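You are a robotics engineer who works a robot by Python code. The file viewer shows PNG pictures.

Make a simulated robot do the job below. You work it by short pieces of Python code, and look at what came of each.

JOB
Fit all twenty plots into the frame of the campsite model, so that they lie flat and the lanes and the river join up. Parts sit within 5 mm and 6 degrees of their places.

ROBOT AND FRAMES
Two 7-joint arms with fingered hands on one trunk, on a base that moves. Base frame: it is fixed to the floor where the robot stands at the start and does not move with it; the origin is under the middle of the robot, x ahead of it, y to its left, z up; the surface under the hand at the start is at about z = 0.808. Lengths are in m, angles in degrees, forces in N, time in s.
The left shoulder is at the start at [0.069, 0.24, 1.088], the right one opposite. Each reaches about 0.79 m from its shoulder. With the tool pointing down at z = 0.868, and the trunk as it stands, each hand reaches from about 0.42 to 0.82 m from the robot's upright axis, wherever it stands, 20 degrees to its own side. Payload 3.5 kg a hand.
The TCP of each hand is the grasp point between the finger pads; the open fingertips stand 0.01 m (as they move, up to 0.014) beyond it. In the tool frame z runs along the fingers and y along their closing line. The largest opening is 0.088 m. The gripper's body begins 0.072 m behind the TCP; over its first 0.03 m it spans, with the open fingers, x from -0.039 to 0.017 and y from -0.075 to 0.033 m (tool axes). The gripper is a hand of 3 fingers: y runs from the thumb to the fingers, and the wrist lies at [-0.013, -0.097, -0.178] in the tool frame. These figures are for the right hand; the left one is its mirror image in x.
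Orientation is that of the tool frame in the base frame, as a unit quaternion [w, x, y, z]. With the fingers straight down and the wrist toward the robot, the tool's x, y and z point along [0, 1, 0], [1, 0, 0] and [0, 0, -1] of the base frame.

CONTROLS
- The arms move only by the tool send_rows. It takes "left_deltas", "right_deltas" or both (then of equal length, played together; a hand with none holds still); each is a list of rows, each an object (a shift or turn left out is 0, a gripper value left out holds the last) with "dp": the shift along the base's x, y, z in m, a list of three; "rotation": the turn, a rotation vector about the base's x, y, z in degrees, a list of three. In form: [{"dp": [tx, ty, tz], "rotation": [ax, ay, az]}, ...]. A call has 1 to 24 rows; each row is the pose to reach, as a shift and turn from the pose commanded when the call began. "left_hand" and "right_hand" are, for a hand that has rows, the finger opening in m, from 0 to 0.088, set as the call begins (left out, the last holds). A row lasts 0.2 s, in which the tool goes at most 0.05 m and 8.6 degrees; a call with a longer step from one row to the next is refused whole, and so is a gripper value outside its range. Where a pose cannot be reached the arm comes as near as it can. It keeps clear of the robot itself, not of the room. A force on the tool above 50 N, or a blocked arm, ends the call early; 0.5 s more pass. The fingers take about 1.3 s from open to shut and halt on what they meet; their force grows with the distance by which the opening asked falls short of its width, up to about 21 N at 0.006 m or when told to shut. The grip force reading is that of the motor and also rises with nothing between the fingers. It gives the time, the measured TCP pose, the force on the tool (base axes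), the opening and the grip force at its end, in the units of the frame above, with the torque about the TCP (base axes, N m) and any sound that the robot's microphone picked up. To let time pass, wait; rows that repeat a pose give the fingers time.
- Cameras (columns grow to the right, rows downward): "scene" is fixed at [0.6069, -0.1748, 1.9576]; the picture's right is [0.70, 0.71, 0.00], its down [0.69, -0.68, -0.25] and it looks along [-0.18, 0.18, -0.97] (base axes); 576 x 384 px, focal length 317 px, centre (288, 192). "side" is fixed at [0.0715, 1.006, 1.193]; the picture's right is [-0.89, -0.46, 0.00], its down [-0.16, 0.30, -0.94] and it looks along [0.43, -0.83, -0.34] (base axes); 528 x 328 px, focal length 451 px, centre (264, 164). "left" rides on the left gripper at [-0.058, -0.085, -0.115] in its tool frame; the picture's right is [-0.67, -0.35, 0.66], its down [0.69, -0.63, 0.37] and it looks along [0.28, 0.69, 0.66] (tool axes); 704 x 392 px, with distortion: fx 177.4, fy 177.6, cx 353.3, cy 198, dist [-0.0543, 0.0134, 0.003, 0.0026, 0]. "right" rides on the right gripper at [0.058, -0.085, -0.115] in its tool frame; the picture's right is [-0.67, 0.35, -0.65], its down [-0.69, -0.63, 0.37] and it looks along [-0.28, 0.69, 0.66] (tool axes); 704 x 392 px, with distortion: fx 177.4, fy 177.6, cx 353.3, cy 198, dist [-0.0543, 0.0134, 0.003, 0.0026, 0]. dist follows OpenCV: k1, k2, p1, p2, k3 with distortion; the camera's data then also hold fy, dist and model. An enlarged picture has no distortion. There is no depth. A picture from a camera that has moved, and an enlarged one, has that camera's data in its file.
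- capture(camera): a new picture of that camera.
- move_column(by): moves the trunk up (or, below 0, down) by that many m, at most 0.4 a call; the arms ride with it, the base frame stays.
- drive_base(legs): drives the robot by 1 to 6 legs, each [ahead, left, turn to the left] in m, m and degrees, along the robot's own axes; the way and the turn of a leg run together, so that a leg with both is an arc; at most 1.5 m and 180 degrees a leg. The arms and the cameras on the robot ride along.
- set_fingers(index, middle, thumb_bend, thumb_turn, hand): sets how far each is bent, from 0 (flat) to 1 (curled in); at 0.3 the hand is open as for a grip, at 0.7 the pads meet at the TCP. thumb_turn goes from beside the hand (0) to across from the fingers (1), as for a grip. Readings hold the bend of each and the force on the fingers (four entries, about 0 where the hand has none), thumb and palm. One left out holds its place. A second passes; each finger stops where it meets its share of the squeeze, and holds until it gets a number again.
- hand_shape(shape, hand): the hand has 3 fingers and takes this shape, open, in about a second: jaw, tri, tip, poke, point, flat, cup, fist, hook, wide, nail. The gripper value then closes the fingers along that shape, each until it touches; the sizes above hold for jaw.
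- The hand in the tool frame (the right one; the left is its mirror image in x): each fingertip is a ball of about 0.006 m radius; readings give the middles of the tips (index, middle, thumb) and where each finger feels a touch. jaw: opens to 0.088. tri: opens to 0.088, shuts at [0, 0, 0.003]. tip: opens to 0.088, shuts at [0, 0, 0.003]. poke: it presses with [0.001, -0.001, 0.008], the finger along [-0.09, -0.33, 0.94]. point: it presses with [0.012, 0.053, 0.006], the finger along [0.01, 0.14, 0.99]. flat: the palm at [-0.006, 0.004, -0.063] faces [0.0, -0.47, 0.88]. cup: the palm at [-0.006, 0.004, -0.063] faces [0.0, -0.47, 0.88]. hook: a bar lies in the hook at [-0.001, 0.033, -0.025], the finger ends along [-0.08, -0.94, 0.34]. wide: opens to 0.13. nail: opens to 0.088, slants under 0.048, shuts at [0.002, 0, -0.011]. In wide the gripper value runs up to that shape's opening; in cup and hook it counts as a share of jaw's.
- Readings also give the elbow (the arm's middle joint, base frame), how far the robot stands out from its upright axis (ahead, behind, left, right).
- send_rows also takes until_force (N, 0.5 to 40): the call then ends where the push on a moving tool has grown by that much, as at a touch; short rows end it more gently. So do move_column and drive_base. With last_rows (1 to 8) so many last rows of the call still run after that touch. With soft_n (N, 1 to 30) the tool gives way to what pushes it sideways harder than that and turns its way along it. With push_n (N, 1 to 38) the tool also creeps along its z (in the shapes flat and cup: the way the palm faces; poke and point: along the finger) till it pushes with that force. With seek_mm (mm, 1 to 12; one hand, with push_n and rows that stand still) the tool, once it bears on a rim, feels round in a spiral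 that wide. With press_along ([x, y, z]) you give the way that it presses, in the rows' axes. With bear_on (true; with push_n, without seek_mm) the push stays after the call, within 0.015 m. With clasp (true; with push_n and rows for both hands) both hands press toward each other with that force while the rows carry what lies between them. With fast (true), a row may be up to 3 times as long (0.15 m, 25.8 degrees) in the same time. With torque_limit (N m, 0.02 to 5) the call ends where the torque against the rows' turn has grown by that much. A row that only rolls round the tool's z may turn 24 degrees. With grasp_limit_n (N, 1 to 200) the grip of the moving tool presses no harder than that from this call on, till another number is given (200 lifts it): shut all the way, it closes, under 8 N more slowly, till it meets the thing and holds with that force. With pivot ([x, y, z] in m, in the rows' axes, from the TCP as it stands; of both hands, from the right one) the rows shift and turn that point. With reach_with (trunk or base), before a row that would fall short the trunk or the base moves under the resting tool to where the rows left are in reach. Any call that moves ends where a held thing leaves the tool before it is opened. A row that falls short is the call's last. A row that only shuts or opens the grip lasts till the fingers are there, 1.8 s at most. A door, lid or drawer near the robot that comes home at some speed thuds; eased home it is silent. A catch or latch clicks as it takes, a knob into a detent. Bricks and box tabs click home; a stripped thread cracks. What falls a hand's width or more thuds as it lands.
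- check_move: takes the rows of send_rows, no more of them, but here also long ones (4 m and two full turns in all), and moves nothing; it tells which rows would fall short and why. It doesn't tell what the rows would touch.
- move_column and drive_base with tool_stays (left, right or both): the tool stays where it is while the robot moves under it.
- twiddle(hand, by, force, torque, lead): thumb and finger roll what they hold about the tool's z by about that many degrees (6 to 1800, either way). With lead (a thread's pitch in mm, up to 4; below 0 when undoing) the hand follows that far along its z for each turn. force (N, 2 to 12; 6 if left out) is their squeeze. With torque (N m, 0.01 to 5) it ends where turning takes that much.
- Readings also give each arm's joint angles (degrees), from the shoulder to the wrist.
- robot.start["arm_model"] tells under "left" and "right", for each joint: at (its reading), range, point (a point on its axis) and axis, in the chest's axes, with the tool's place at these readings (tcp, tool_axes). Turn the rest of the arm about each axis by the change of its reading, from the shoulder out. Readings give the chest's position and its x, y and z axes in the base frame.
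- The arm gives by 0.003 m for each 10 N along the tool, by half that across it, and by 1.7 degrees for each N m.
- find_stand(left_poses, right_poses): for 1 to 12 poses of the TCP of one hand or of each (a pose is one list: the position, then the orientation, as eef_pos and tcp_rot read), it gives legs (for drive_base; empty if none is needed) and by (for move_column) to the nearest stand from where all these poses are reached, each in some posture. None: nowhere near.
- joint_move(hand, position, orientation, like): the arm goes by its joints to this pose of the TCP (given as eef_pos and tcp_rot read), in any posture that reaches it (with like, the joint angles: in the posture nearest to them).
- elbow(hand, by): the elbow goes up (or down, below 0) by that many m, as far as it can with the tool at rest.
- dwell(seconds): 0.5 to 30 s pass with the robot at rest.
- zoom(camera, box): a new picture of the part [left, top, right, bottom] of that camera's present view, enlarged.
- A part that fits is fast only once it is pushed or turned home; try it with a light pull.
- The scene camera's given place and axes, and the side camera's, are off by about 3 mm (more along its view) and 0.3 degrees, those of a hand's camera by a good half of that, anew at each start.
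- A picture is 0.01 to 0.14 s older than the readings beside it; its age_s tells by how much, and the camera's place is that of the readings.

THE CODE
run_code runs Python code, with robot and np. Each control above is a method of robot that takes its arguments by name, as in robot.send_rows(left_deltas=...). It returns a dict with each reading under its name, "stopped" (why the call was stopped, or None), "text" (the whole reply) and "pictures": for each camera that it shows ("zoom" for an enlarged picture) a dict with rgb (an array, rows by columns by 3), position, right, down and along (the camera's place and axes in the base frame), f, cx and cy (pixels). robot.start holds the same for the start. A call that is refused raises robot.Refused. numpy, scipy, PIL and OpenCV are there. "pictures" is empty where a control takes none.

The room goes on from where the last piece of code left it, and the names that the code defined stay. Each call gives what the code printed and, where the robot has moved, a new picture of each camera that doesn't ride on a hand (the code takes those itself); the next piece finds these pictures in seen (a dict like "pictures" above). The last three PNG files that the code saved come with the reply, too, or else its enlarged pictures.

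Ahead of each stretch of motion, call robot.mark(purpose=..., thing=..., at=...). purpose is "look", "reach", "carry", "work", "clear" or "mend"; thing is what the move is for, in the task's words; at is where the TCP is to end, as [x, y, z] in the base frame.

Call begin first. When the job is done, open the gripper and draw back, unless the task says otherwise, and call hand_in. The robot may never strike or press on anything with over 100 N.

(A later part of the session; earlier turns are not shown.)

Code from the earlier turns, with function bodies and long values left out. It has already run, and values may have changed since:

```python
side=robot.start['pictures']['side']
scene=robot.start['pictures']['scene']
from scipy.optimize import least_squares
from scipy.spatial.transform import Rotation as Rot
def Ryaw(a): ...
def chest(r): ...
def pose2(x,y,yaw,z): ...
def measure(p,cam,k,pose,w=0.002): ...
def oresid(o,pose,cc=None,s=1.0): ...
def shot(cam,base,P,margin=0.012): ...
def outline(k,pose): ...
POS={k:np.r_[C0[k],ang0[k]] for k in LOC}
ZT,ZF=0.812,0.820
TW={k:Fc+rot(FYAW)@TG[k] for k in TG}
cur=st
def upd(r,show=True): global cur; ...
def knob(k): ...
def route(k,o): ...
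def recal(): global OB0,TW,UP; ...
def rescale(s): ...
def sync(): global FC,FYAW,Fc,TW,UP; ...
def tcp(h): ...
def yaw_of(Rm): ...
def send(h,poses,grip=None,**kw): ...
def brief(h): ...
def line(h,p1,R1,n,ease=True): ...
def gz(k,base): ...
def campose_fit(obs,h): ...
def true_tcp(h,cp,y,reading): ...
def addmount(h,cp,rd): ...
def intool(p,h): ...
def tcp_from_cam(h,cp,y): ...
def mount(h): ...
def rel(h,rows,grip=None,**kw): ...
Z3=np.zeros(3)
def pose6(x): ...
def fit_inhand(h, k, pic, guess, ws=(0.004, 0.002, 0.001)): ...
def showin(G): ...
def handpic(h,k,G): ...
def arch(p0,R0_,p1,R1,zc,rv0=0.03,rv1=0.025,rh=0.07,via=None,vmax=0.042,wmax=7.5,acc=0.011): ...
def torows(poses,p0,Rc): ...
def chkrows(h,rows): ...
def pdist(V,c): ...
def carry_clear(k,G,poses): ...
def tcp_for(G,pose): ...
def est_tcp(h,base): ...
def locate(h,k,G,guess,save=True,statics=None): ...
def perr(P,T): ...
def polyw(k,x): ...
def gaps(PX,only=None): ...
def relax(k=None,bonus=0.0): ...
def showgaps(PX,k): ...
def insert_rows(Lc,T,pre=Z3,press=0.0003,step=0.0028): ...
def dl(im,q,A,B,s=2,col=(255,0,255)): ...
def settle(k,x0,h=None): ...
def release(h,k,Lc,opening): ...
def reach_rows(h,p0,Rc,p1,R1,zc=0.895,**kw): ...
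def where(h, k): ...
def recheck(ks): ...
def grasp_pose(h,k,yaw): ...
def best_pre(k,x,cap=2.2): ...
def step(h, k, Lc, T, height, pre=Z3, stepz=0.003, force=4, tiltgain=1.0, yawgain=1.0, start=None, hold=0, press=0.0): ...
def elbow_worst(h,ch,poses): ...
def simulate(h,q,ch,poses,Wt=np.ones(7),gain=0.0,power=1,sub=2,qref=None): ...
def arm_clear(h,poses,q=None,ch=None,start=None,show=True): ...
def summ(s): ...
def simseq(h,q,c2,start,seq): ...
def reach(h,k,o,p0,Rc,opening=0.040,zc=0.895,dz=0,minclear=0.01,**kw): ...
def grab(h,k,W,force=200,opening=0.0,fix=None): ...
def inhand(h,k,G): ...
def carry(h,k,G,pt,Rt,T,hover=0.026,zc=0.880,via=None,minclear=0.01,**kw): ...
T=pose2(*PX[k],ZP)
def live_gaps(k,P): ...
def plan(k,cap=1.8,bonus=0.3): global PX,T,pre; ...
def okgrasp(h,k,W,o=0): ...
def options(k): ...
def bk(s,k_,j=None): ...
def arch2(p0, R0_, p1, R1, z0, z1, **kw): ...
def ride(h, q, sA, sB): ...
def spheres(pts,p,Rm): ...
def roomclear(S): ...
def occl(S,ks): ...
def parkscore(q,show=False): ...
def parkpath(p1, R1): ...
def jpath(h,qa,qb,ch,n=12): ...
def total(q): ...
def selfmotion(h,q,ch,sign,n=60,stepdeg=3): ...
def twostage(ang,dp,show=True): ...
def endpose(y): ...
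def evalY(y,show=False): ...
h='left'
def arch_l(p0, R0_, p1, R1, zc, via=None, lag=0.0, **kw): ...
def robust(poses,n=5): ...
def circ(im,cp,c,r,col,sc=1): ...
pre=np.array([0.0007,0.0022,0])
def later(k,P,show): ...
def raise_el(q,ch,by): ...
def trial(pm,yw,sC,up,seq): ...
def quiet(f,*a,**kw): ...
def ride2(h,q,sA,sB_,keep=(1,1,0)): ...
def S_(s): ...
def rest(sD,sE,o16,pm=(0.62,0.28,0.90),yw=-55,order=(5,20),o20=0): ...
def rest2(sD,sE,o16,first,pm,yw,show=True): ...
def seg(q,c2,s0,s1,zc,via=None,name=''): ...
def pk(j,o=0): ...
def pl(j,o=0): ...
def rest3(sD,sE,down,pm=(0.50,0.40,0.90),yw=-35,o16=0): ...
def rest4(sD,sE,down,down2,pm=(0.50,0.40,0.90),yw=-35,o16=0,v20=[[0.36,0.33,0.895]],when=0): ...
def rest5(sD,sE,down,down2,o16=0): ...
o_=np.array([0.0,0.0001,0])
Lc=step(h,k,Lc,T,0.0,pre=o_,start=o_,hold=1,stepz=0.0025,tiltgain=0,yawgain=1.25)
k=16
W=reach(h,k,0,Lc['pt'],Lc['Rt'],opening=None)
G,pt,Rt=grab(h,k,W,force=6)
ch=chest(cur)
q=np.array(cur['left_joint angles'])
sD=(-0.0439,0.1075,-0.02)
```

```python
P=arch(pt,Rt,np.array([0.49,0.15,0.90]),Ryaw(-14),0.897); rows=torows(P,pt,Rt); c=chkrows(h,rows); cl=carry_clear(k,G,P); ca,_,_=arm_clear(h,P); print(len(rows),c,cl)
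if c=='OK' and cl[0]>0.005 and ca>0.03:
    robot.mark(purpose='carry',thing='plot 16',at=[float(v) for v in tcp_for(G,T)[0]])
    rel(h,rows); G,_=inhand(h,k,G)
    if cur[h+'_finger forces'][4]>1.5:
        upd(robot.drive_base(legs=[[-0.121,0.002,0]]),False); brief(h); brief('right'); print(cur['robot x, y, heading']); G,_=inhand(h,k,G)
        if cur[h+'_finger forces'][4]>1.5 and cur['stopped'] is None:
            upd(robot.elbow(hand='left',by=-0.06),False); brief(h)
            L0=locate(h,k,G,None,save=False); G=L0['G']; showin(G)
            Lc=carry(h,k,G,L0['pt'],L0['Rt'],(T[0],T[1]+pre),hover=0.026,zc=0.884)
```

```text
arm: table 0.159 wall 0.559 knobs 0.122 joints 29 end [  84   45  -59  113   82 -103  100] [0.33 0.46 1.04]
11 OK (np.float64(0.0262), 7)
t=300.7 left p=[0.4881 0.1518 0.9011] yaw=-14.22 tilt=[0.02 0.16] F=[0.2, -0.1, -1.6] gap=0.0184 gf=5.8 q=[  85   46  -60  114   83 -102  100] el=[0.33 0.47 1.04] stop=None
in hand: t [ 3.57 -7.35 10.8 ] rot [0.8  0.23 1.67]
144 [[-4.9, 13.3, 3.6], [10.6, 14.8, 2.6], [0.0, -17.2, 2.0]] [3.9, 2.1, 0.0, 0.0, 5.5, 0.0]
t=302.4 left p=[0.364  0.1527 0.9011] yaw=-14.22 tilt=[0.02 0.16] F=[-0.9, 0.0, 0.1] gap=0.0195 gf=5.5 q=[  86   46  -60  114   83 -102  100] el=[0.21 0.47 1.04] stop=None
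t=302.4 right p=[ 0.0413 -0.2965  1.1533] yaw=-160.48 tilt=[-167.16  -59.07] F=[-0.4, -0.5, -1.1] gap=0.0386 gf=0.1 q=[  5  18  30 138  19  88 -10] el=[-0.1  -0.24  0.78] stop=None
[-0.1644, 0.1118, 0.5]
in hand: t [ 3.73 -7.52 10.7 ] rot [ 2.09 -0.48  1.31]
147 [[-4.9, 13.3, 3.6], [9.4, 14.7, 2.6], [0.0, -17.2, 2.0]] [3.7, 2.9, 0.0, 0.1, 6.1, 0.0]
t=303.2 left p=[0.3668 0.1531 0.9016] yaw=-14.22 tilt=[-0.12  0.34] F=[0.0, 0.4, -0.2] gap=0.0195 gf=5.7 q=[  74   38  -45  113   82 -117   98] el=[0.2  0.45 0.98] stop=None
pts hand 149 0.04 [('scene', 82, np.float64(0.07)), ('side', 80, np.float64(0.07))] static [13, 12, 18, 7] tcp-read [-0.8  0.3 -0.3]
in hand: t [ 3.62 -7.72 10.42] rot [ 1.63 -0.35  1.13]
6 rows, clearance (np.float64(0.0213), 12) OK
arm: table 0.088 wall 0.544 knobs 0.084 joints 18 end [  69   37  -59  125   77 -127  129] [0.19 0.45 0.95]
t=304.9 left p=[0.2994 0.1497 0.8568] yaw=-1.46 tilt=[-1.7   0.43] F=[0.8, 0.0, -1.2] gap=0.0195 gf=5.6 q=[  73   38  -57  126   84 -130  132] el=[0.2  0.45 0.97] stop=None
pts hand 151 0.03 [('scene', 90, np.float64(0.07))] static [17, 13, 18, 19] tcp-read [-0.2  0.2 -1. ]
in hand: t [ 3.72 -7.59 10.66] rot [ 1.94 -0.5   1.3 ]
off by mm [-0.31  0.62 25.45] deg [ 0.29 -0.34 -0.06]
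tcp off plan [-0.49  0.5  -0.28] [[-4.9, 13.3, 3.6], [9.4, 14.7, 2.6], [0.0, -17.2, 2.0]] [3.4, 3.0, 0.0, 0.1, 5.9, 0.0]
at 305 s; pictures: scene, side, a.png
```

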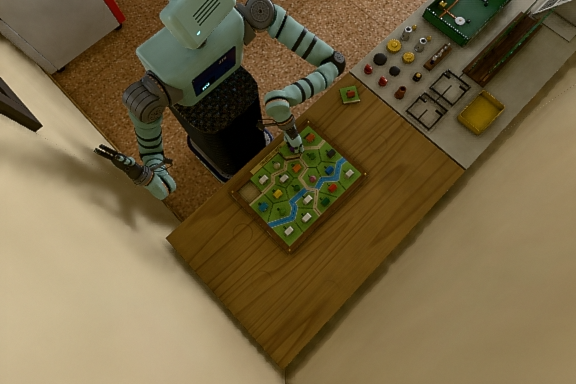

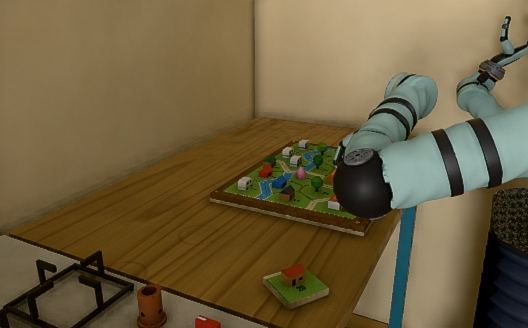

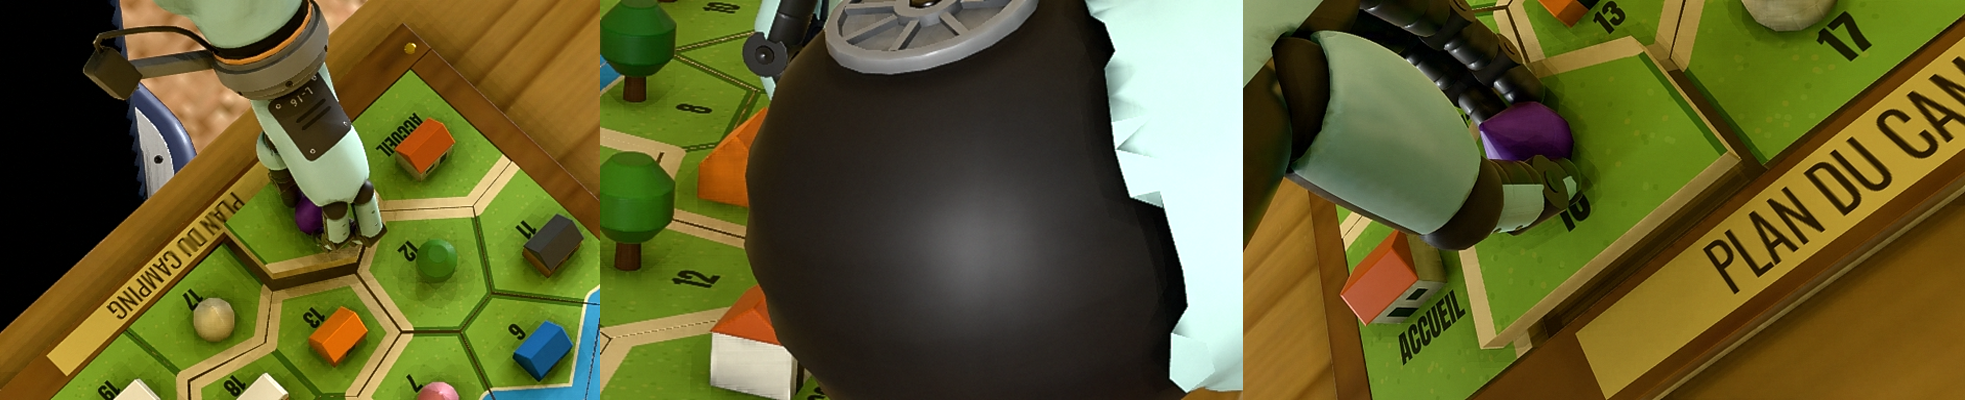

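```python
o_=np.array([0.0002,0.0002,0]); Lc=step(h,k,Lc,T,0.014,pre=o_,start=o_,force=None); live_gaps(k,Lc['P'])
```

```text
t=306.3 left p=[0.2999 0.1496 0.8445] yaw=-0.98 tilt=[-1.78  0.66] F=[0.0, 0.3, -0.7] gap=0.0195 gf=5.9 q=[  71   38  -58  125   81 -129  131] el=[0.2  0.45 0.96] stop=None
pts hand 152 0.02 [('scene', 90, np.float64(0.08))] static [17, 13, 18, 19] tcp-read [-0.8 -0.4 -0.1]
in hand: t [ 3.79 -7.6  10.62] rot [ 1.95 -0.54  1.37]
off by mm [-0.5  -0.2  14.68] deg [ 0.19 -0.01  0.32]
asked [  0.58  -0.36 -11.48] [-0.29  0.34  0.06] tcp error [-0.67 -0.46  0.63] [0.18 0.03 0.25] [[-4.9, 13.3, 3.6], [9.4, 14.7, 2.6], [0.0, -17.2, 2.0]]
gaps of 16 {0: [1.34, 1.52], 12: [1.31, 1.48], 13: [1.47, 1.34], 17: [1.52, 0.53], -1: [0.5, -0.01]} | later {}
at 306 s; pictures: scene, side, a.png
```

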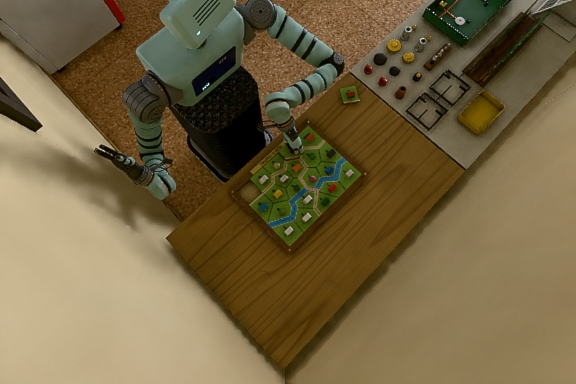

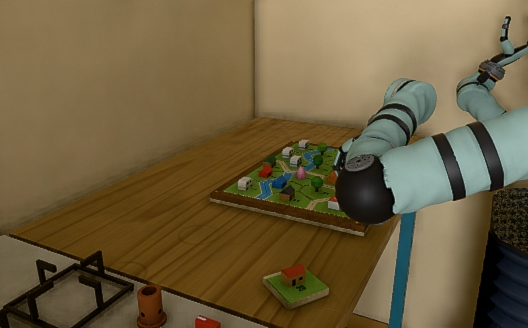

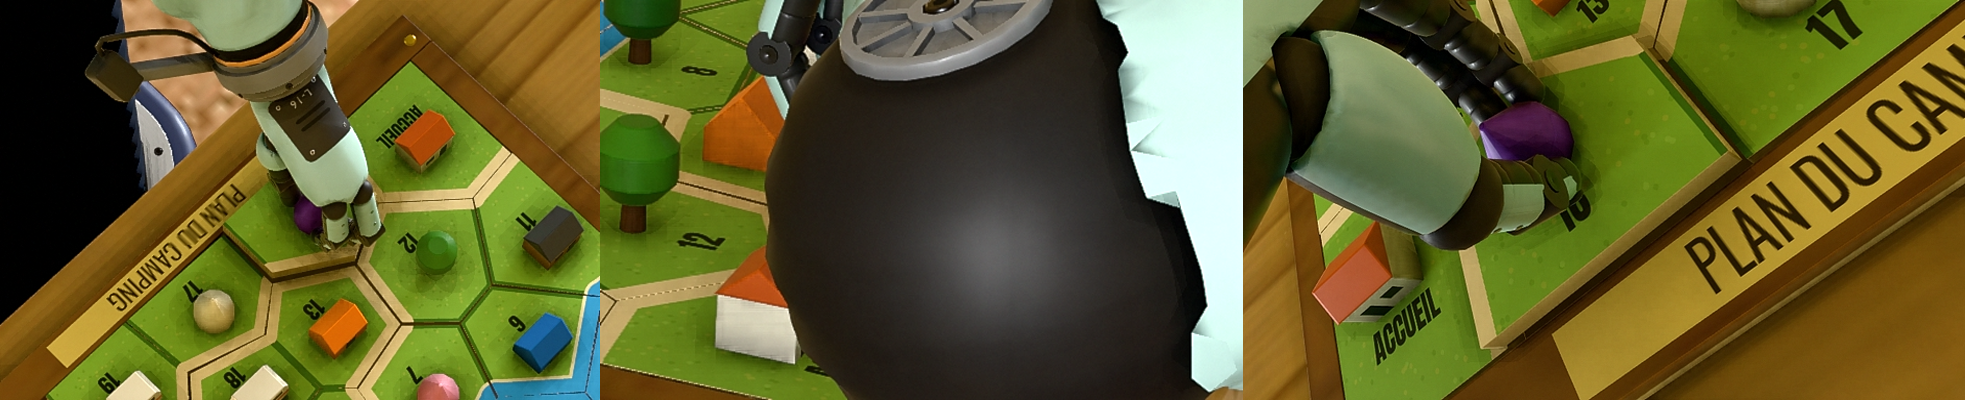

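```python
o_=np.array([0.0002,0.0001,0]); Lc=step(h,k,Lc,T,0.0,pre=o_,start=o_,hold=1,stepz=0.0025,tiltgain=0); live_gaps(k,Lc['P'])
```

```text
t=308.2 left p=[0.3017 0.1498 0.8311] yaw=-1.63 tilt=[-1.77  0.67] F=[-0.5, -0.2, 0.1] gap=0.0183 gf=6.1 q=[  69   37  -58  124   77 -126  128] el=[0.19 0.45 0.95] stop=None
pts hand 147 0.03 [('scene', 90, np.float64(0.09))] static [17, 13, 18, 19] tcp-read [-0.  -0.2 -0.3]
in hand: t [ 3.53 -7.81 10.5 ] rot [2.18 0.83 1.55]
off by mm [1.4  0.14 0.89] deg [ 0.46  1.44 -0.03]
asked [  0.68   0.25 -14.68] [-0.    0.   -0.32] tcp error [1.43 0.26 0.75] [ 0.03  0.07 -0.19] [[-4.9, 13.3, 3.6], [9.4, 14.7, 2.6], [-1.1, -16.8, 1.9]]
gaps of 16 {0: [0.82, 0.68], 12: [-0.25, -0.33], 13: [0.43, -0.01], 17: [1.85, 1.11], -1: [1.92, 1.94]} | later {}
at 308 s; pictures: scene, side, a.png
```

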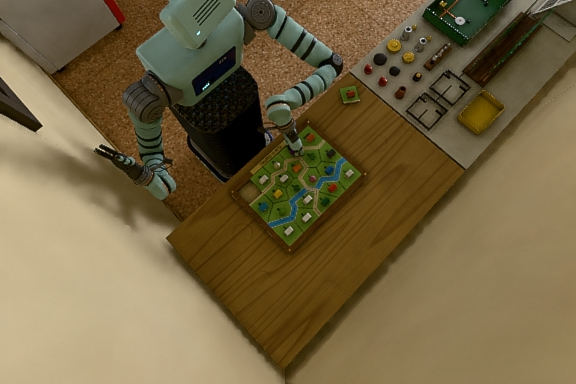

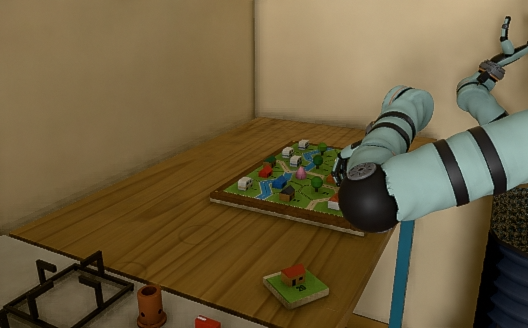

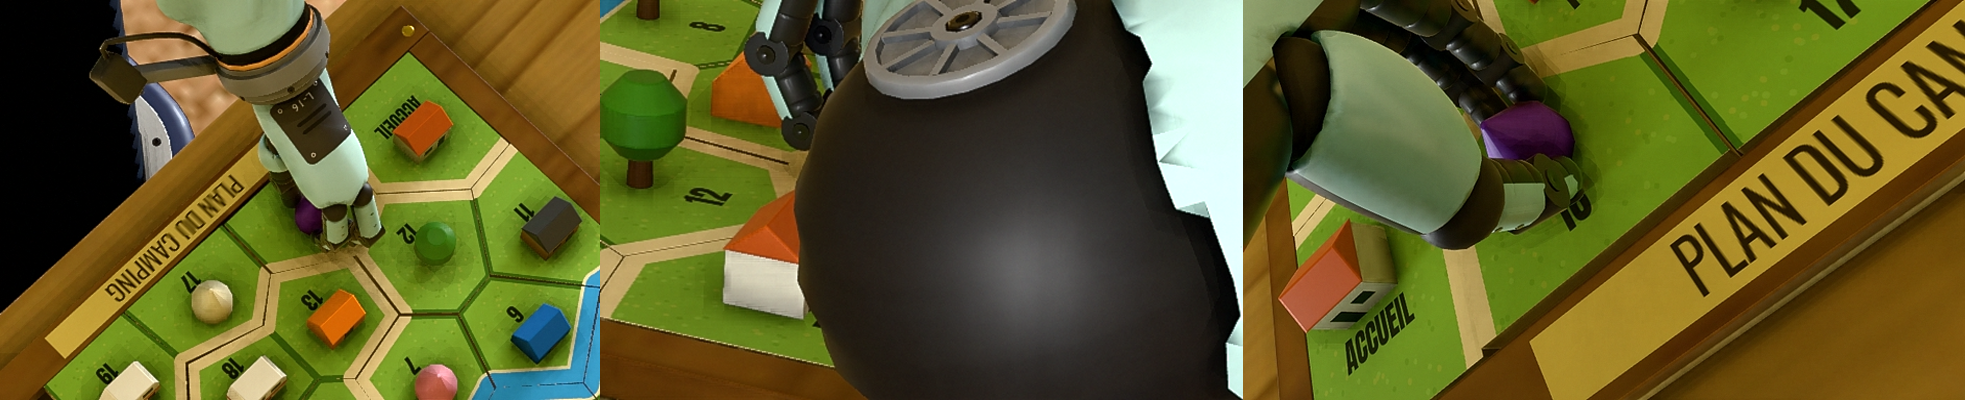

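```python
release(h,k,Lc,0.040)
L1=locate(h,k,Lc['G'],None); perr(L1['P'],T)
ch=chest(cur); q=np.array(cur['left_joint angles']); st=(L1['pt'],L1['Rt'])
q2,s2=seg(q,ch,st,pk(20),0.89,via=[[0.32,0.33,0.892]],name='pick 20'); q2,s2=seg(q2,ch,s2,pl(20),0.9,via=[[0.33,0.22,0.9]],name='place 20')
```

```text
t=310.1 left p=[0.3017 0.1491 0.8298] yaw=-1.63 tilt=[-1.77  0.67] F=[0.4, 0.0, 0.6] gap=0.0379 gf=0.0 q=[  69   37  -58  124   77 -126  128] el=[0.19 0.45 0.95] stop=None
shift on release [-1.01 -0.11 -0.69] 101 0.16 off target [ 0.39  0.03 -0.71]
gaps of 16 {0: [1.32, 0.53], 12: [0.75, 0.16], 13: [1.36, 0.3], 17: [1.47, 1.26], -1: [0.63, 1.7]} | later {}
pts hand 152 0.04 [('scene', 99, np.float64(0.1))] static [17, 13, 18, 19] tcp-read [-0.4  0.  -0.3]
off by mm [0.33 0.11 0.28] deg [-0.41  1.17 -0.06]
pick 20   n=15 clear 0.087 joints 12 min|q6| 79 max q2 77 maxstep 15 end [  6  67  12 116  99 -79  11] [-0.06  0.63  0.95]
place 20  n=21 clear 0.118 joints 13 min|q6| 79 max q2 79 maxstep 13 end [  92   -1  -70   79   76 -119  133] [0.21 0.23 1.  ]
at 310 s; pictures: scene, side, a.png
```

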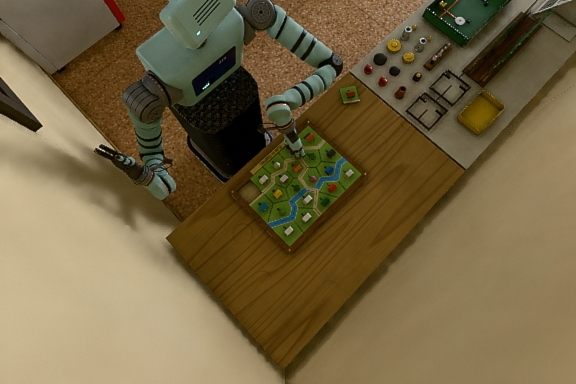

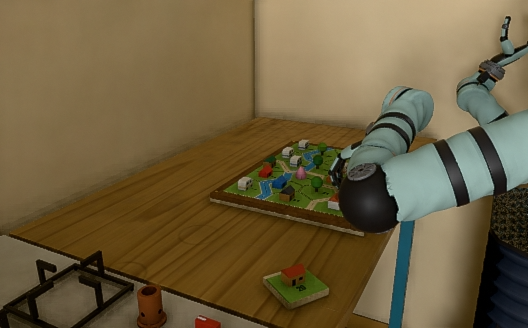

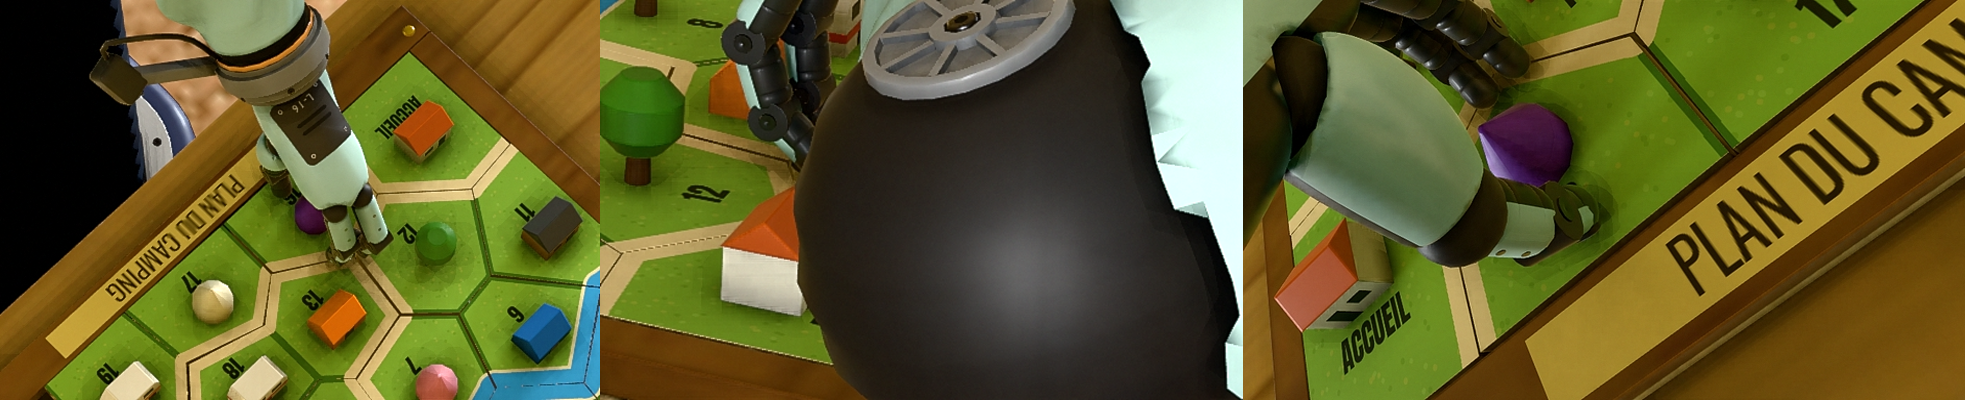

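```python
k=20
W=reach(h,k,0,L1['pt'],L1['Rt'],opening=None,zc=0.89,via=[[0.32,0.33,0.894]])
if W: print(okgrasp(h,k,W)); recheck([16,12,13,17,19,14,15])
```

```text
arm: table 0.093 wall 0.545 knobs 0.087 joints 12 end [  6  66  12 116 100 -79  11] [-0.06  0.63  0.95]
t=314.2 left p=[0.2896 0.4882 0.8229] yaw=-31.85 tilt=[-0.06  0.1 ] F=[-0.6, 0.3, -0.3] gap=0.0381 gf=0.1 q=[  8  64  12 116  99 -82  12] el=[-0.06  0.62  0.94] stop=None
seen [(20, 126), (0, 159), (11, 174)] knob foot in tool [ 1.  -2.3 10.1] yaw diff 0.25
tcp off plan [ 1.24  0.49 -1.39]
True
16 moved [-0.14  0.26  0.85] 219 0.17  off nominal [ 0.56 -0.1   0.02]
12 moved [ 0.34  0.15 -0.09] 202 0.06  off nominal [ 0.2   0.39 -0.12]
13 moved [-0.   -0.    0.01] 176 0.06  off nominal [ 0.29 -0.86  0.66]
17 moved [-0.01  0.01  0.03] 209 0.11  off nominal [ 0.11 -0.91 -0.8 ]
19 moved [-0.01  0.   -0.  ] 220 0.06  off nominal [-0.25 -0.52  0.15]
14 moved [-0.01 -0.01  0.  ] 210 0.06  off nominal [-0.28 -0.03  1.01]
15 moved [ 0. -0.  0.] 253 0.06  off nominal [-0.27 -0.09  0.37]
at 314 s; pictures: scene, side, b.png
```

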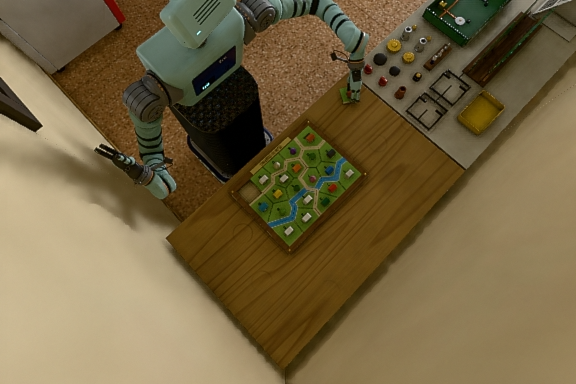

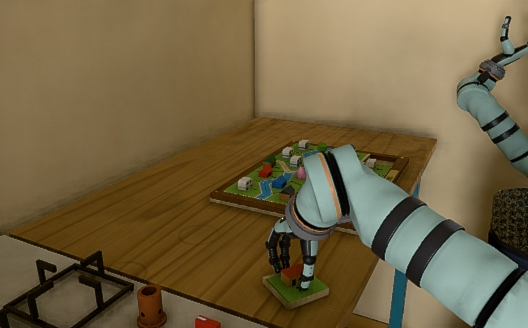

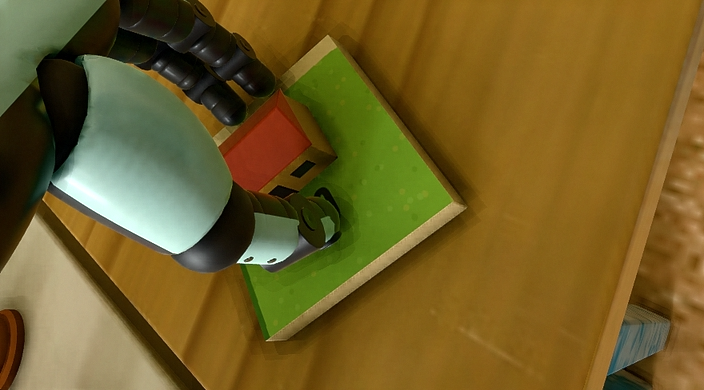

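```python
plan(k); G,pt,Rt=grab(h,k,W,force=6)
if cur[h+'_finger forces'][4]>1.5: Lc=carry(h,k,G,pt,Rt,(T[0],T[1]+pre),hover=0.026,zc=0.884,via=[[0.335,0.22,0.884+G[1][2]]])
```

```text
gaps of 20 {15: [0.68, 0.32], 19: [0.66, 0.78], -1: [0.92, 0.63, 0.54, 0.37]} | later {}
pre [0. 0. 0.] clearance 0.32
t=315.7 left p=[0.2896 0.4883 0.8228] yaw=-31.85 tilt=[-0.06  0.1 ] F=[0.3, 0.7, -0.3] gap=0.0167 gf=6.1 q=[  8  64  12 116  99 -82  12] el=[-0.06  0.62  0.94] stop=None
[[-0.0045, 0.0138, 0.0041], [0.0101, 0.0157, 0.0025], [0.0001, -0.0162, 0.0033]] [[-0.0051, 0.01, 0.0047], [0.0102, 0.0103, 0.0027], [-0.0001, -0.0118, 0.0034]] [4.3, 2.3, 0.0, 0.0, 6.6, 0.0]
in hand: t [ 0.98 -8.3  10.11] rot [ 0.09  0.04 -0.25]
in hand: t [ 1.42 -7.85 10.43] rot [0.47 0.06 0.19]
160 0.011
20 rows, clearance (np.float64(0.0163), 19) OK
arm: table 0.122 wall 0.314 knobs 0.108 joints 14 end [  91   -1  -68   79   74 -120  132] [0.2  0.23 0.99]
t=320.8 left p=[ 0.3066 -0.0746  0.858 ] yaw=-0.16 tilt=[-0.57  0.08] F=[-0.5, 0.2, -0.1] gap=0.0155 gf=5.9 q=[  93   -1  -66   80   78 -123  133] el=[0.21 0.23 1.01] stop=None
pts hand 161 0.01 [('scene', 106, np.float64(0.05)), ('side', 108, np.float64(0.03))] static [15, 19, 10, 18] tcp-read [-0.8 -1.4 -0.4]
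in hand: t [ 1.23 -8.18 10.82] rot [-0.53 -0.24  0.26]
off by mm [ 0.55 -1.33 27.51] deg [-1.06 -0.27 -0.11]
tcp off plan [ 0.88 -1.16  1.9 ] [[-5.0, 13.0, 3.9], [9.3, 13.3, 3.4], [0.3, -16.6, 2.6]] [4.0, 2.1, 0.0, 0.1, 6.1, 0.0]
at 321 s; pictures: scene, side, b.png, a.png
```

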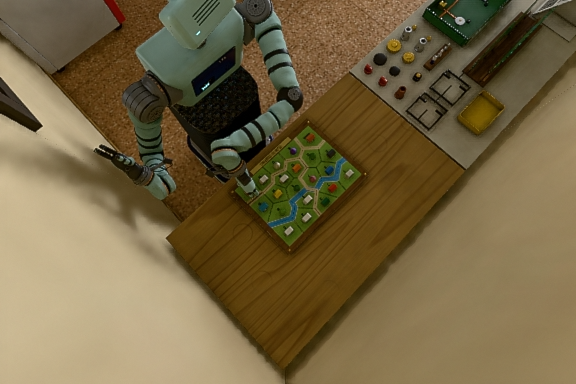

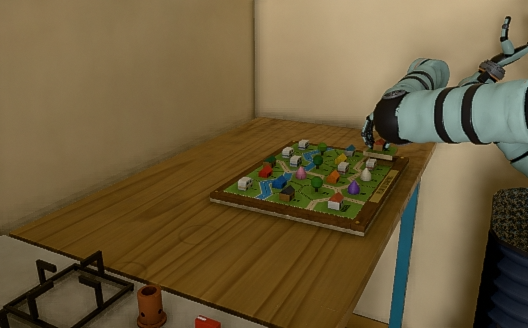

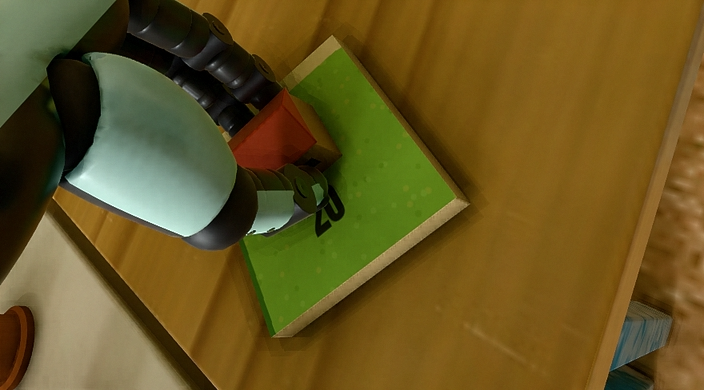

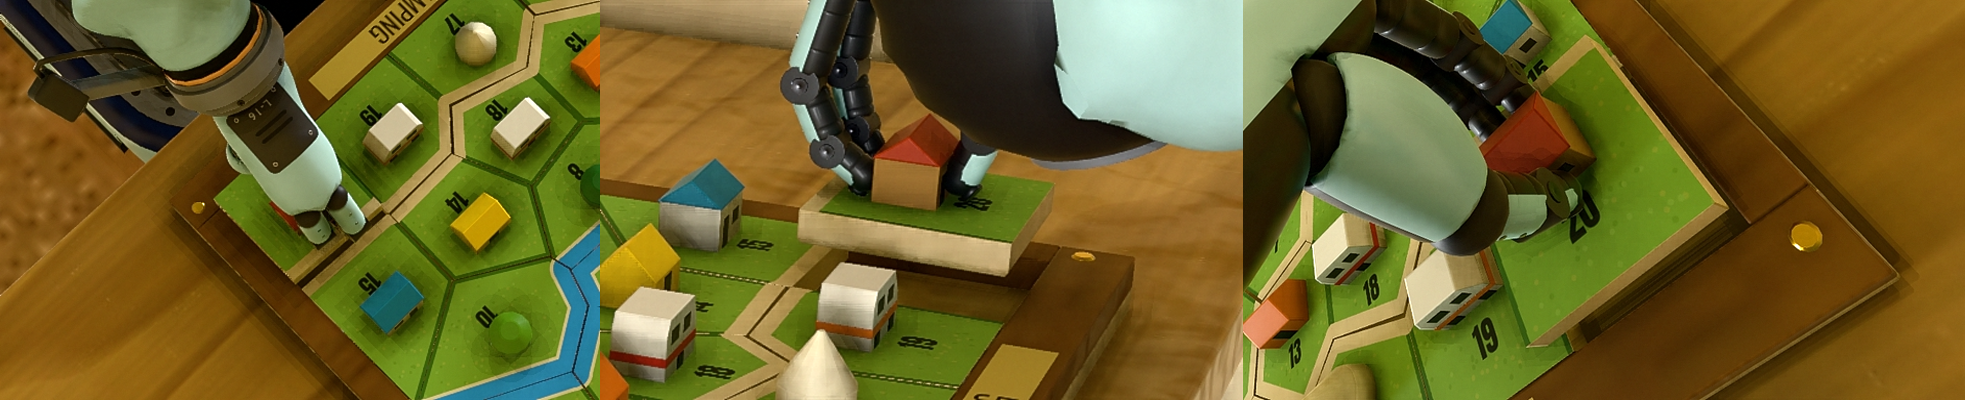

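```python
o_=np.array([0.0002,-0.0003,0]); Lc=step(h,k,Lc,T,0.0138,pre=o_,start=o_,force=None); live_gaps(k,Lc['P'])
```

```text
t=322.1 left p=[ 0.3031 -0.0755  0.8437] yaw=-0.16 tilt=[0.57 0.4 ] F=[0.7, 0.8, 0.0] gap=0.0155 gf=6.3 q=[  92   -1  -67   79   77 -122  132] el=[0.2  0.23 1.  ] stop=None
pts hand 159 0.03 [('scene', 108, np.float64(0.06)), ('side', 112, np.float64(0.1))] static [15, 19, 10, 18] tcp-read [ 0.5  0.1 -0.7]
in hand: t [ 1.22 -8.22 10.7 ] rot [-0.52 -0.13  0.36]
off by mm [-0.82  0.05 13.2 ] deg [ 0.1   0.23 -0.08]
asked [ -0.3    0.85 -13.77] [1.06 0.27 0.11] tcp error [-0.96  0.32 -0.74] [ 0.1   0.12 -0.18] [[-5.0, 13.0, 3.9], [9.3, 13.3, 3.4], [0.3, -16.6, 2.6]]
gaps of 20 {15: [1.58, 1.13], 19: [0.66, 0.69], -1: [0.94, 0.75, -0.36, -0.44]} | later {}
at 322 s; pictures: scene, side, a.png
```

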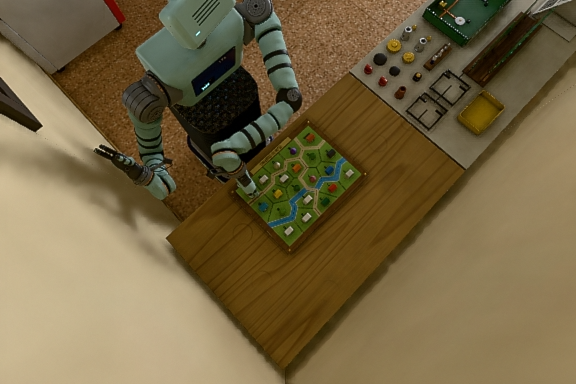

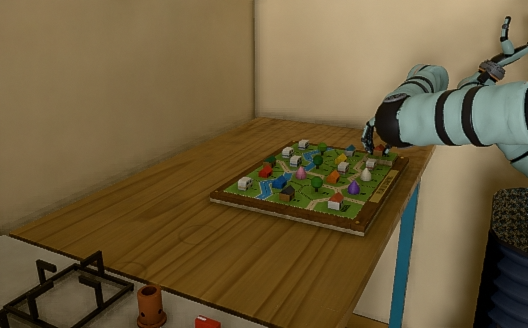

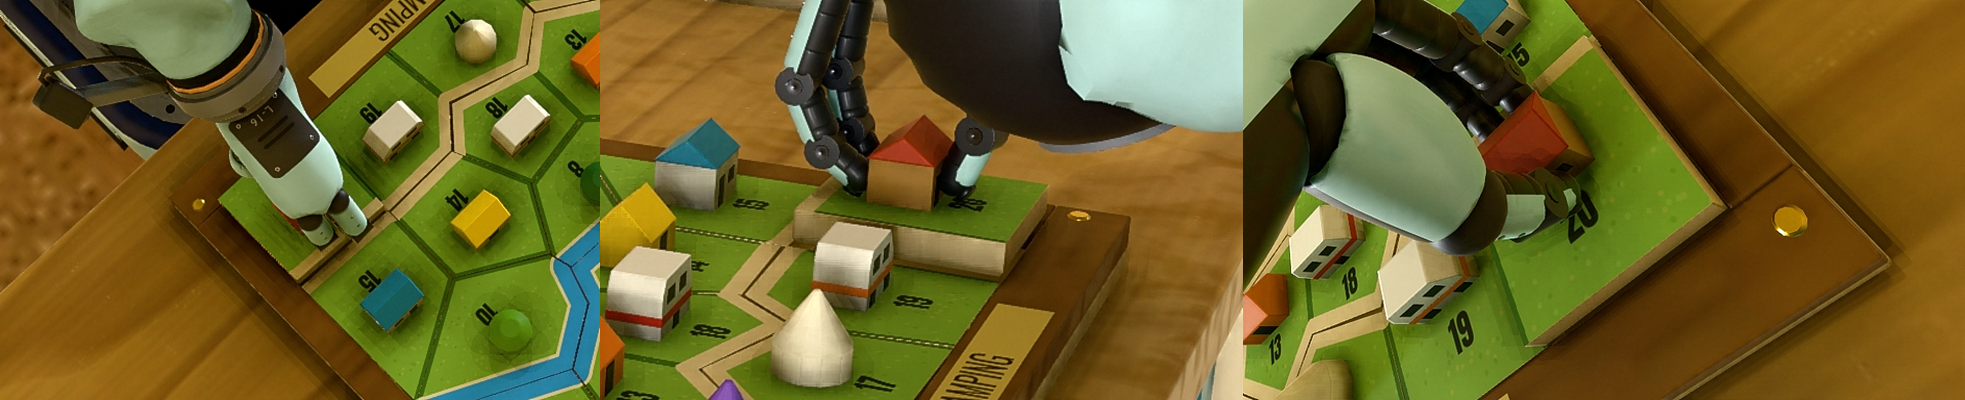

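```python
o_=np.array([-0.0001,0.0,0]); Lc=step(h,k,Lc,T,0.0124,pre=o_,start=o_,force=None,tiltgain=0,yawgain=0); live_gaps(k,Lc['P'])
```

```text
t=322.5 left p=[ 0.305  -0.0753  0.8434] yaw=-0.16 tilt=[0.57 0.4 ] F=[1.3, -0.2, -0.1] gap=0.0155 gf=6.1 q=[  92   -1  -67   79   77 -122  132] el=[0.2  0.22 1.  ] stop=None
pts hand 159 0.03 [('scene', 110, np.float64(0.08)), ('side', 108, np.float64(0.11))] static [15, 19, 10, 18] tcp-read [-0.  -0.1 -0.8]
in hand: t [ 1.22 -8.28 10.63] rot [-0.55 -0.08  0.36]
off by mm [-0.55 -0.25 12.24] deg [ 0.04  0.32 -0.11]
asked [ 0.72 -0.05 -0.8 ] [-0. -0.  0.] tcp error [-0.39 -0.25 -0.23] [-0.03  0.04 -0.04] [[-5.0, 13.0, 3.9], [9.3, 13.3, 3.4], [0.3, -16.6, 2.6]]
gaps of 20 {15: [1.33, 0.85], 19: [0.98, 0.97], -1: [0.61, 0.46, -0.13, -0.16]} | later {}
at 323 s; pictures: scene, side, a.png
```

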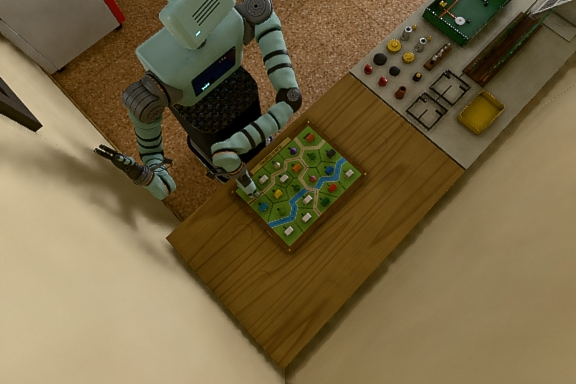

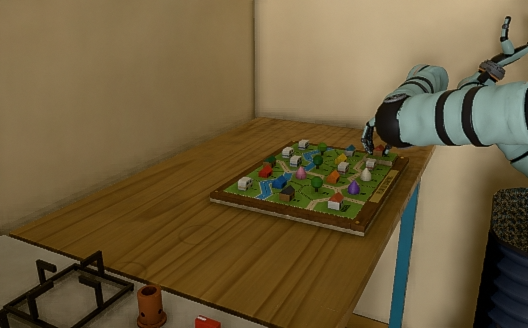

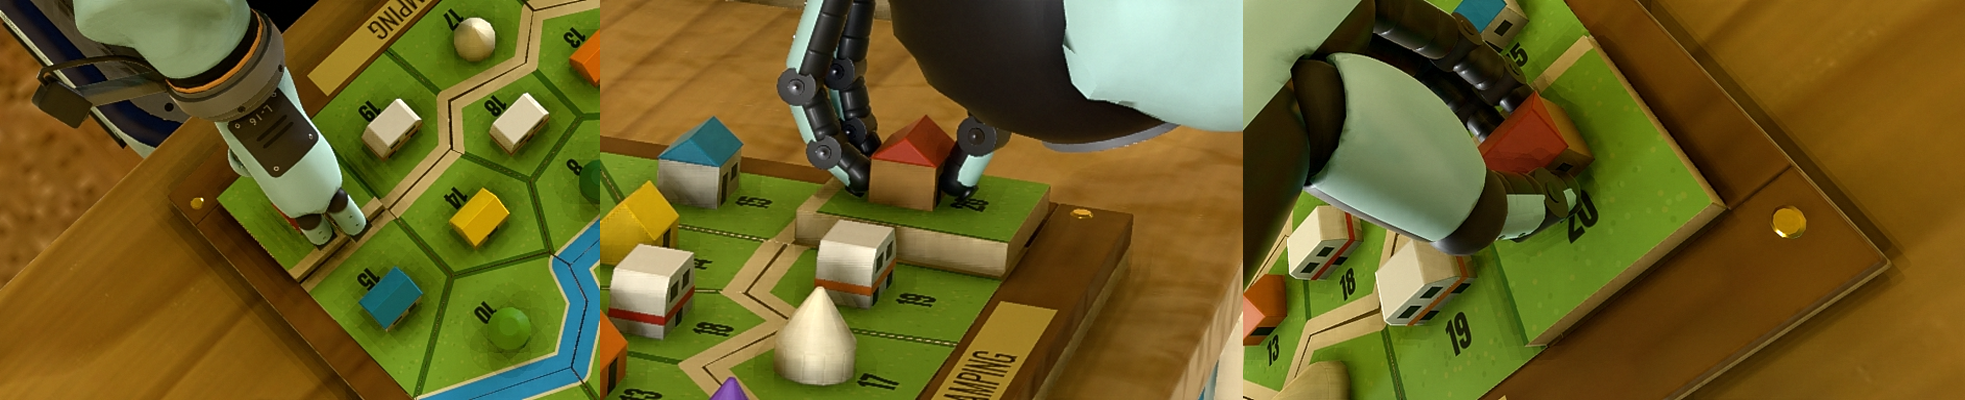

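```python
Lc=step(h,k,Lc,T,0.0,pre=Z3,start=Z3,stepz=0.0025,tiltgain=0,yawgain=0); live_gaps(k,Lc['P'])
```

```text
t=324.0 left p=[ 0.3039 -0.0746  0.8292] yaw=-0.16 tilt=[0.49 0.32] F=[-0.1, -0.5, 1.7] gap=0.0148 gf=6.0 q=[  93   -1  -70   78   77 -118  132] el=[0.21 0.23 1.  ] stop=None
pts hand 161 0.03 [('scene', 109, np.float64(0.12)), ('side', 97, np.float64(0.07))] static [15, 19, 10, 18] tcp-read [ 0.5 -0.6 -0.2]
in hand: t [ 1.18 -8.2  10.31] rot [-0.61 -0.09 -0.29]
off by mm [-0.05  0.16  0.25] deg [-0.02  0.2  -0.67]
asked [  0.55   0.25 -12.24] [-0. -0.  0.] tcp error [-0.15  0.21 -0.06] [-0.01 -0.12  0.09] [[-4.7, 12.9, 3.0], [9.3, 13.3, 3.4], [-0.2, -15.3, 3.3]]
gaps of 20 {15: [1.15, 0.01], 19: [0.92, 0.21], -1: [0.68, 1.2, 0.06, 0.7]} | later {}
at 324 s; pictures: scene, side, a.png
```

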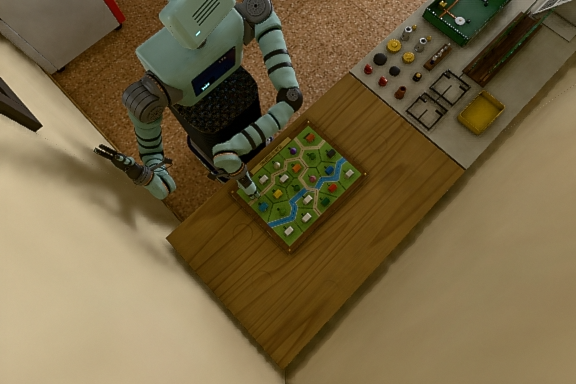

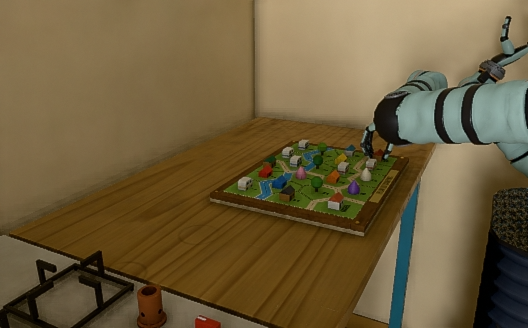

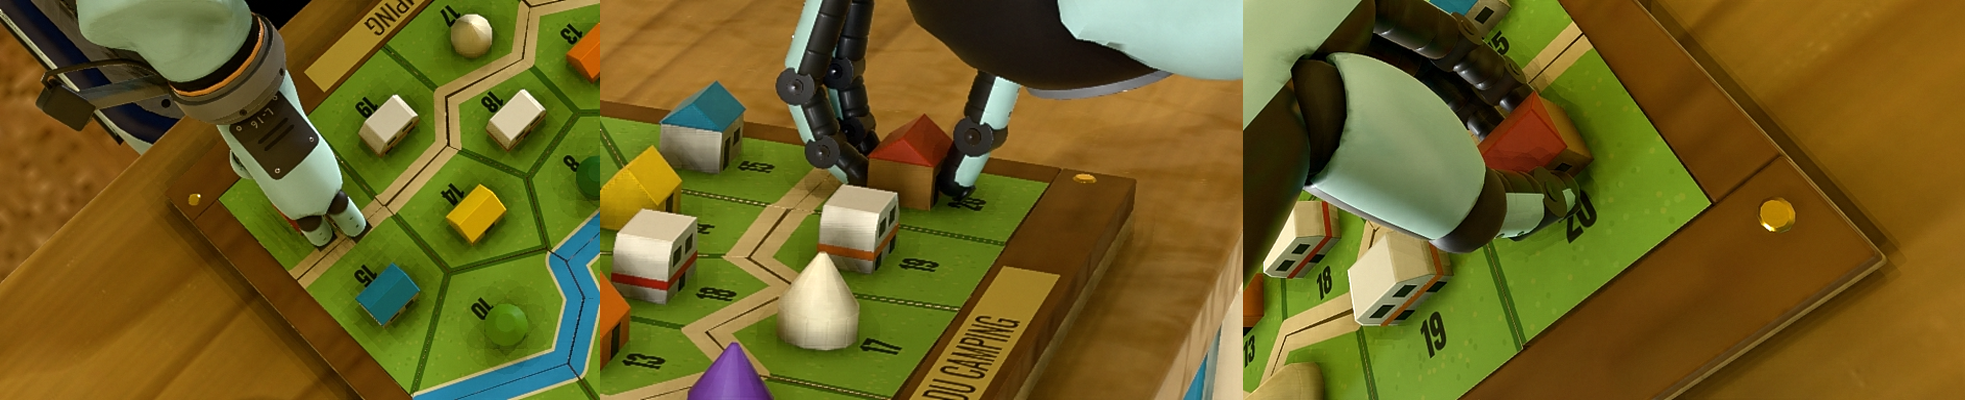

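```python
release(h,k,Lc,0.040)
def fit6(j):
    P0=pose2(*POS[j],ZF); ps=shot('scene',scene,outline(j,P0),0.015); pd=shot('side',side,outline(j,P0),0.015)
    y=np.zeros(6); un=lambda y:(Rot.from_rotvec(y[3:]).as_matrix()@P0[0],P0[1]+y[:3])
    for w in (0.002,0.001,0.001):
        fo=[o for o in (measure(ps,'scene',j,un(y),w),measure(pd,'side',j,un(y),w)) if len(o['idx'])>15]
        y=least_squares(lambda y:np.concatenate([oresid(o,un(y))/0.3 for o in fo]+[y[:3]/0.01,y[3:]/0.2]),y,loss='soft_l1',f_scale=0.6,x_scale=[1e-3]*3+[.005]*3).x
    P=un(y); V=outline(j,P)[:,2]-ZF
    print(j,'off place mm',((P[1][:2]-TW[j])*1000).round(1),'yaw',round(np.degrees(np.arctan2(P[0][1,0],P[0][0,0])-FYAW),1),'dz',round(y[2]*1000,2),'tilt',np.degrees(y[3:5]).round(1),'corners',(V.min()*1000).round(1),(V.max()*1000).round(1),[(o['cam'],len(o['idx'])) for o in fo])
    return P
for j in range(0,20):
    try: fit6(j)
    except Exception as e: print(j,'err',repr(e))
```

```text
t=325.5 left p=[ 0.3039 -0.0745  0.8287] yaw=-0.16 tilt=[0.57 0.4 ] F=[0.2, 0.1, 1.2] gap=0.0407 gf=0.0 q=[  93   -1  -71   78   77 -118  132] el=[0.21 0.23 1.  ] stop=None
shift on release [ 0.16 -0.05  0.16] 123 0.1 off target [ 0.1   0.11 -0.51]
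gaps of 20 {15: [0.87, -0.08], 19: [0.86, 0.35], -1: [0.73, 1.05, 0.34, 0.79]} | later {}
0 off place mm [0.3 0.2] yaw 0.1 dz -0.07 tilt [0.2 0.3] corners -0.3 0.3 [('scene', 259), ('side', 228)]
1 off place mm [-0.1  0.5] yaw 0.0 dz -0.22 tilt [0.1 0.1] corners -0.4 -0.1 [('scene', 264), ('side', 219)]
2 off place mm [-0.3  0.5] yaw -0.6 dz -0.27 tilt [ 0.1 -0.1] corners -0.4 -0.2 [('scene', 220), ('side', 147)]
3 off place mm [-0.9  1. ] yaw -0.3 dz -0.15 tilt [-0.1  0.1] corners -0.3 -0.1 [('scene', 220), ('side', 133)]
4 off place mm [-0.4 -0.2] yaw -0.2 dz -0.23 tilt [0.  0.2] corners -0.3 -0.1 [('scene', 239), ('side', 139)]
5 off place mm [-1.1 -0.5] yaw -0.2 dz -0.23 tilt [ 0.  -0.2] corners -0.5 -0.0 [('scene', 272), ('side', 132)]
6 off place mm [-0.  -0.1] yaw 0.6 dz -0.21 tilt [ 0.  -0.1] corners -0.3 -0.2 [('scene', 188), ('side', 118)]
7 off place mm [ 0.7 -0.7] yaw 0.6 dz -0.27 tilt [0.  0.1] corners -0.4 -0.2 [('scene', 181), ('side', 110)]
8 off place mm [ 0.4 -0.1] yaw 0.5 dz -0.26 tilt [-0.  0.] corners -0.3 -0.2 [('scene', 193), ('side', 160)]
9 off place mm [-0.1 -0.4] yaw 0.5 dz -0.23 tilt [ 0.  -0.1] corners -0.3 -0.2 [('scene', 185), ('side', 127)]
10 off place mm [-0.7 -0.2] yaw 0.2 dz -0.22 tilt [ 0. -0.] corners -0.2 -0.2 [('scene', 235), ('side', 166)]
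11 off place mm [-0.3  0.5] yaw -0.1 dz -0.2 tilt [0.1 0. ] corners -0.3 -0.1 [('scene', 237), ('side', 203)]
12 off place mm [0.1 0.5] yaw -0.1 dz -0.23 tilt [0. 0.] corners -0.2 -0.2 [('scene', 202), ('side', 162)]
13 off place mm [ 0.2 -0.8] yaw 0.6 dz -0.24 tilt [ 0. -0.] corners -0.3 -0.2 [('scene', 176), ('side', 125)]
14 off place mm [-0.3  0. ] yaw 1.0 dz -0.25 tilt [0.1 0. ] corners -0.3 -0.2 [('scene', 210), ('side', 145)]
15 off place mm [-0.1 -0.1] yaw 0.2 dz -0.3 tilt [ 0.2 -0. ] corners -0.4 -0.2 [('scene', 213), ('side', 114)]
16 off place mm [ 0.7 -0. ] yaw -0.1 dz -0.18 tilt [0.  0.8] corners -0.8 0.3 [('scene', 219), ('side', 184)]
17 off place mm [ 0.2 -0.9] yaw -1.0 dz -0.16 tilt [0.1 0.5] corners -0.4 0.1 [('scene', 209), ('side', 177)]
18 off place mm [ 0.7 -0.1] yaw 0.6 dz -0.27 tilt [0. 0.] corners -0.3 -0.3 [('scene', 174), ('side', 98)]
19 off place mm [-0.2 -0.4] yaw 0.1 dz -0.23 tilt [0.  0.1] corners -0.3 -0.1 [('scene', 201), ('side', 172)]
at 326 s; pictures: scene, side, 1684_zoom.png, 1685_zoom.png, 1686_zoom.png
```

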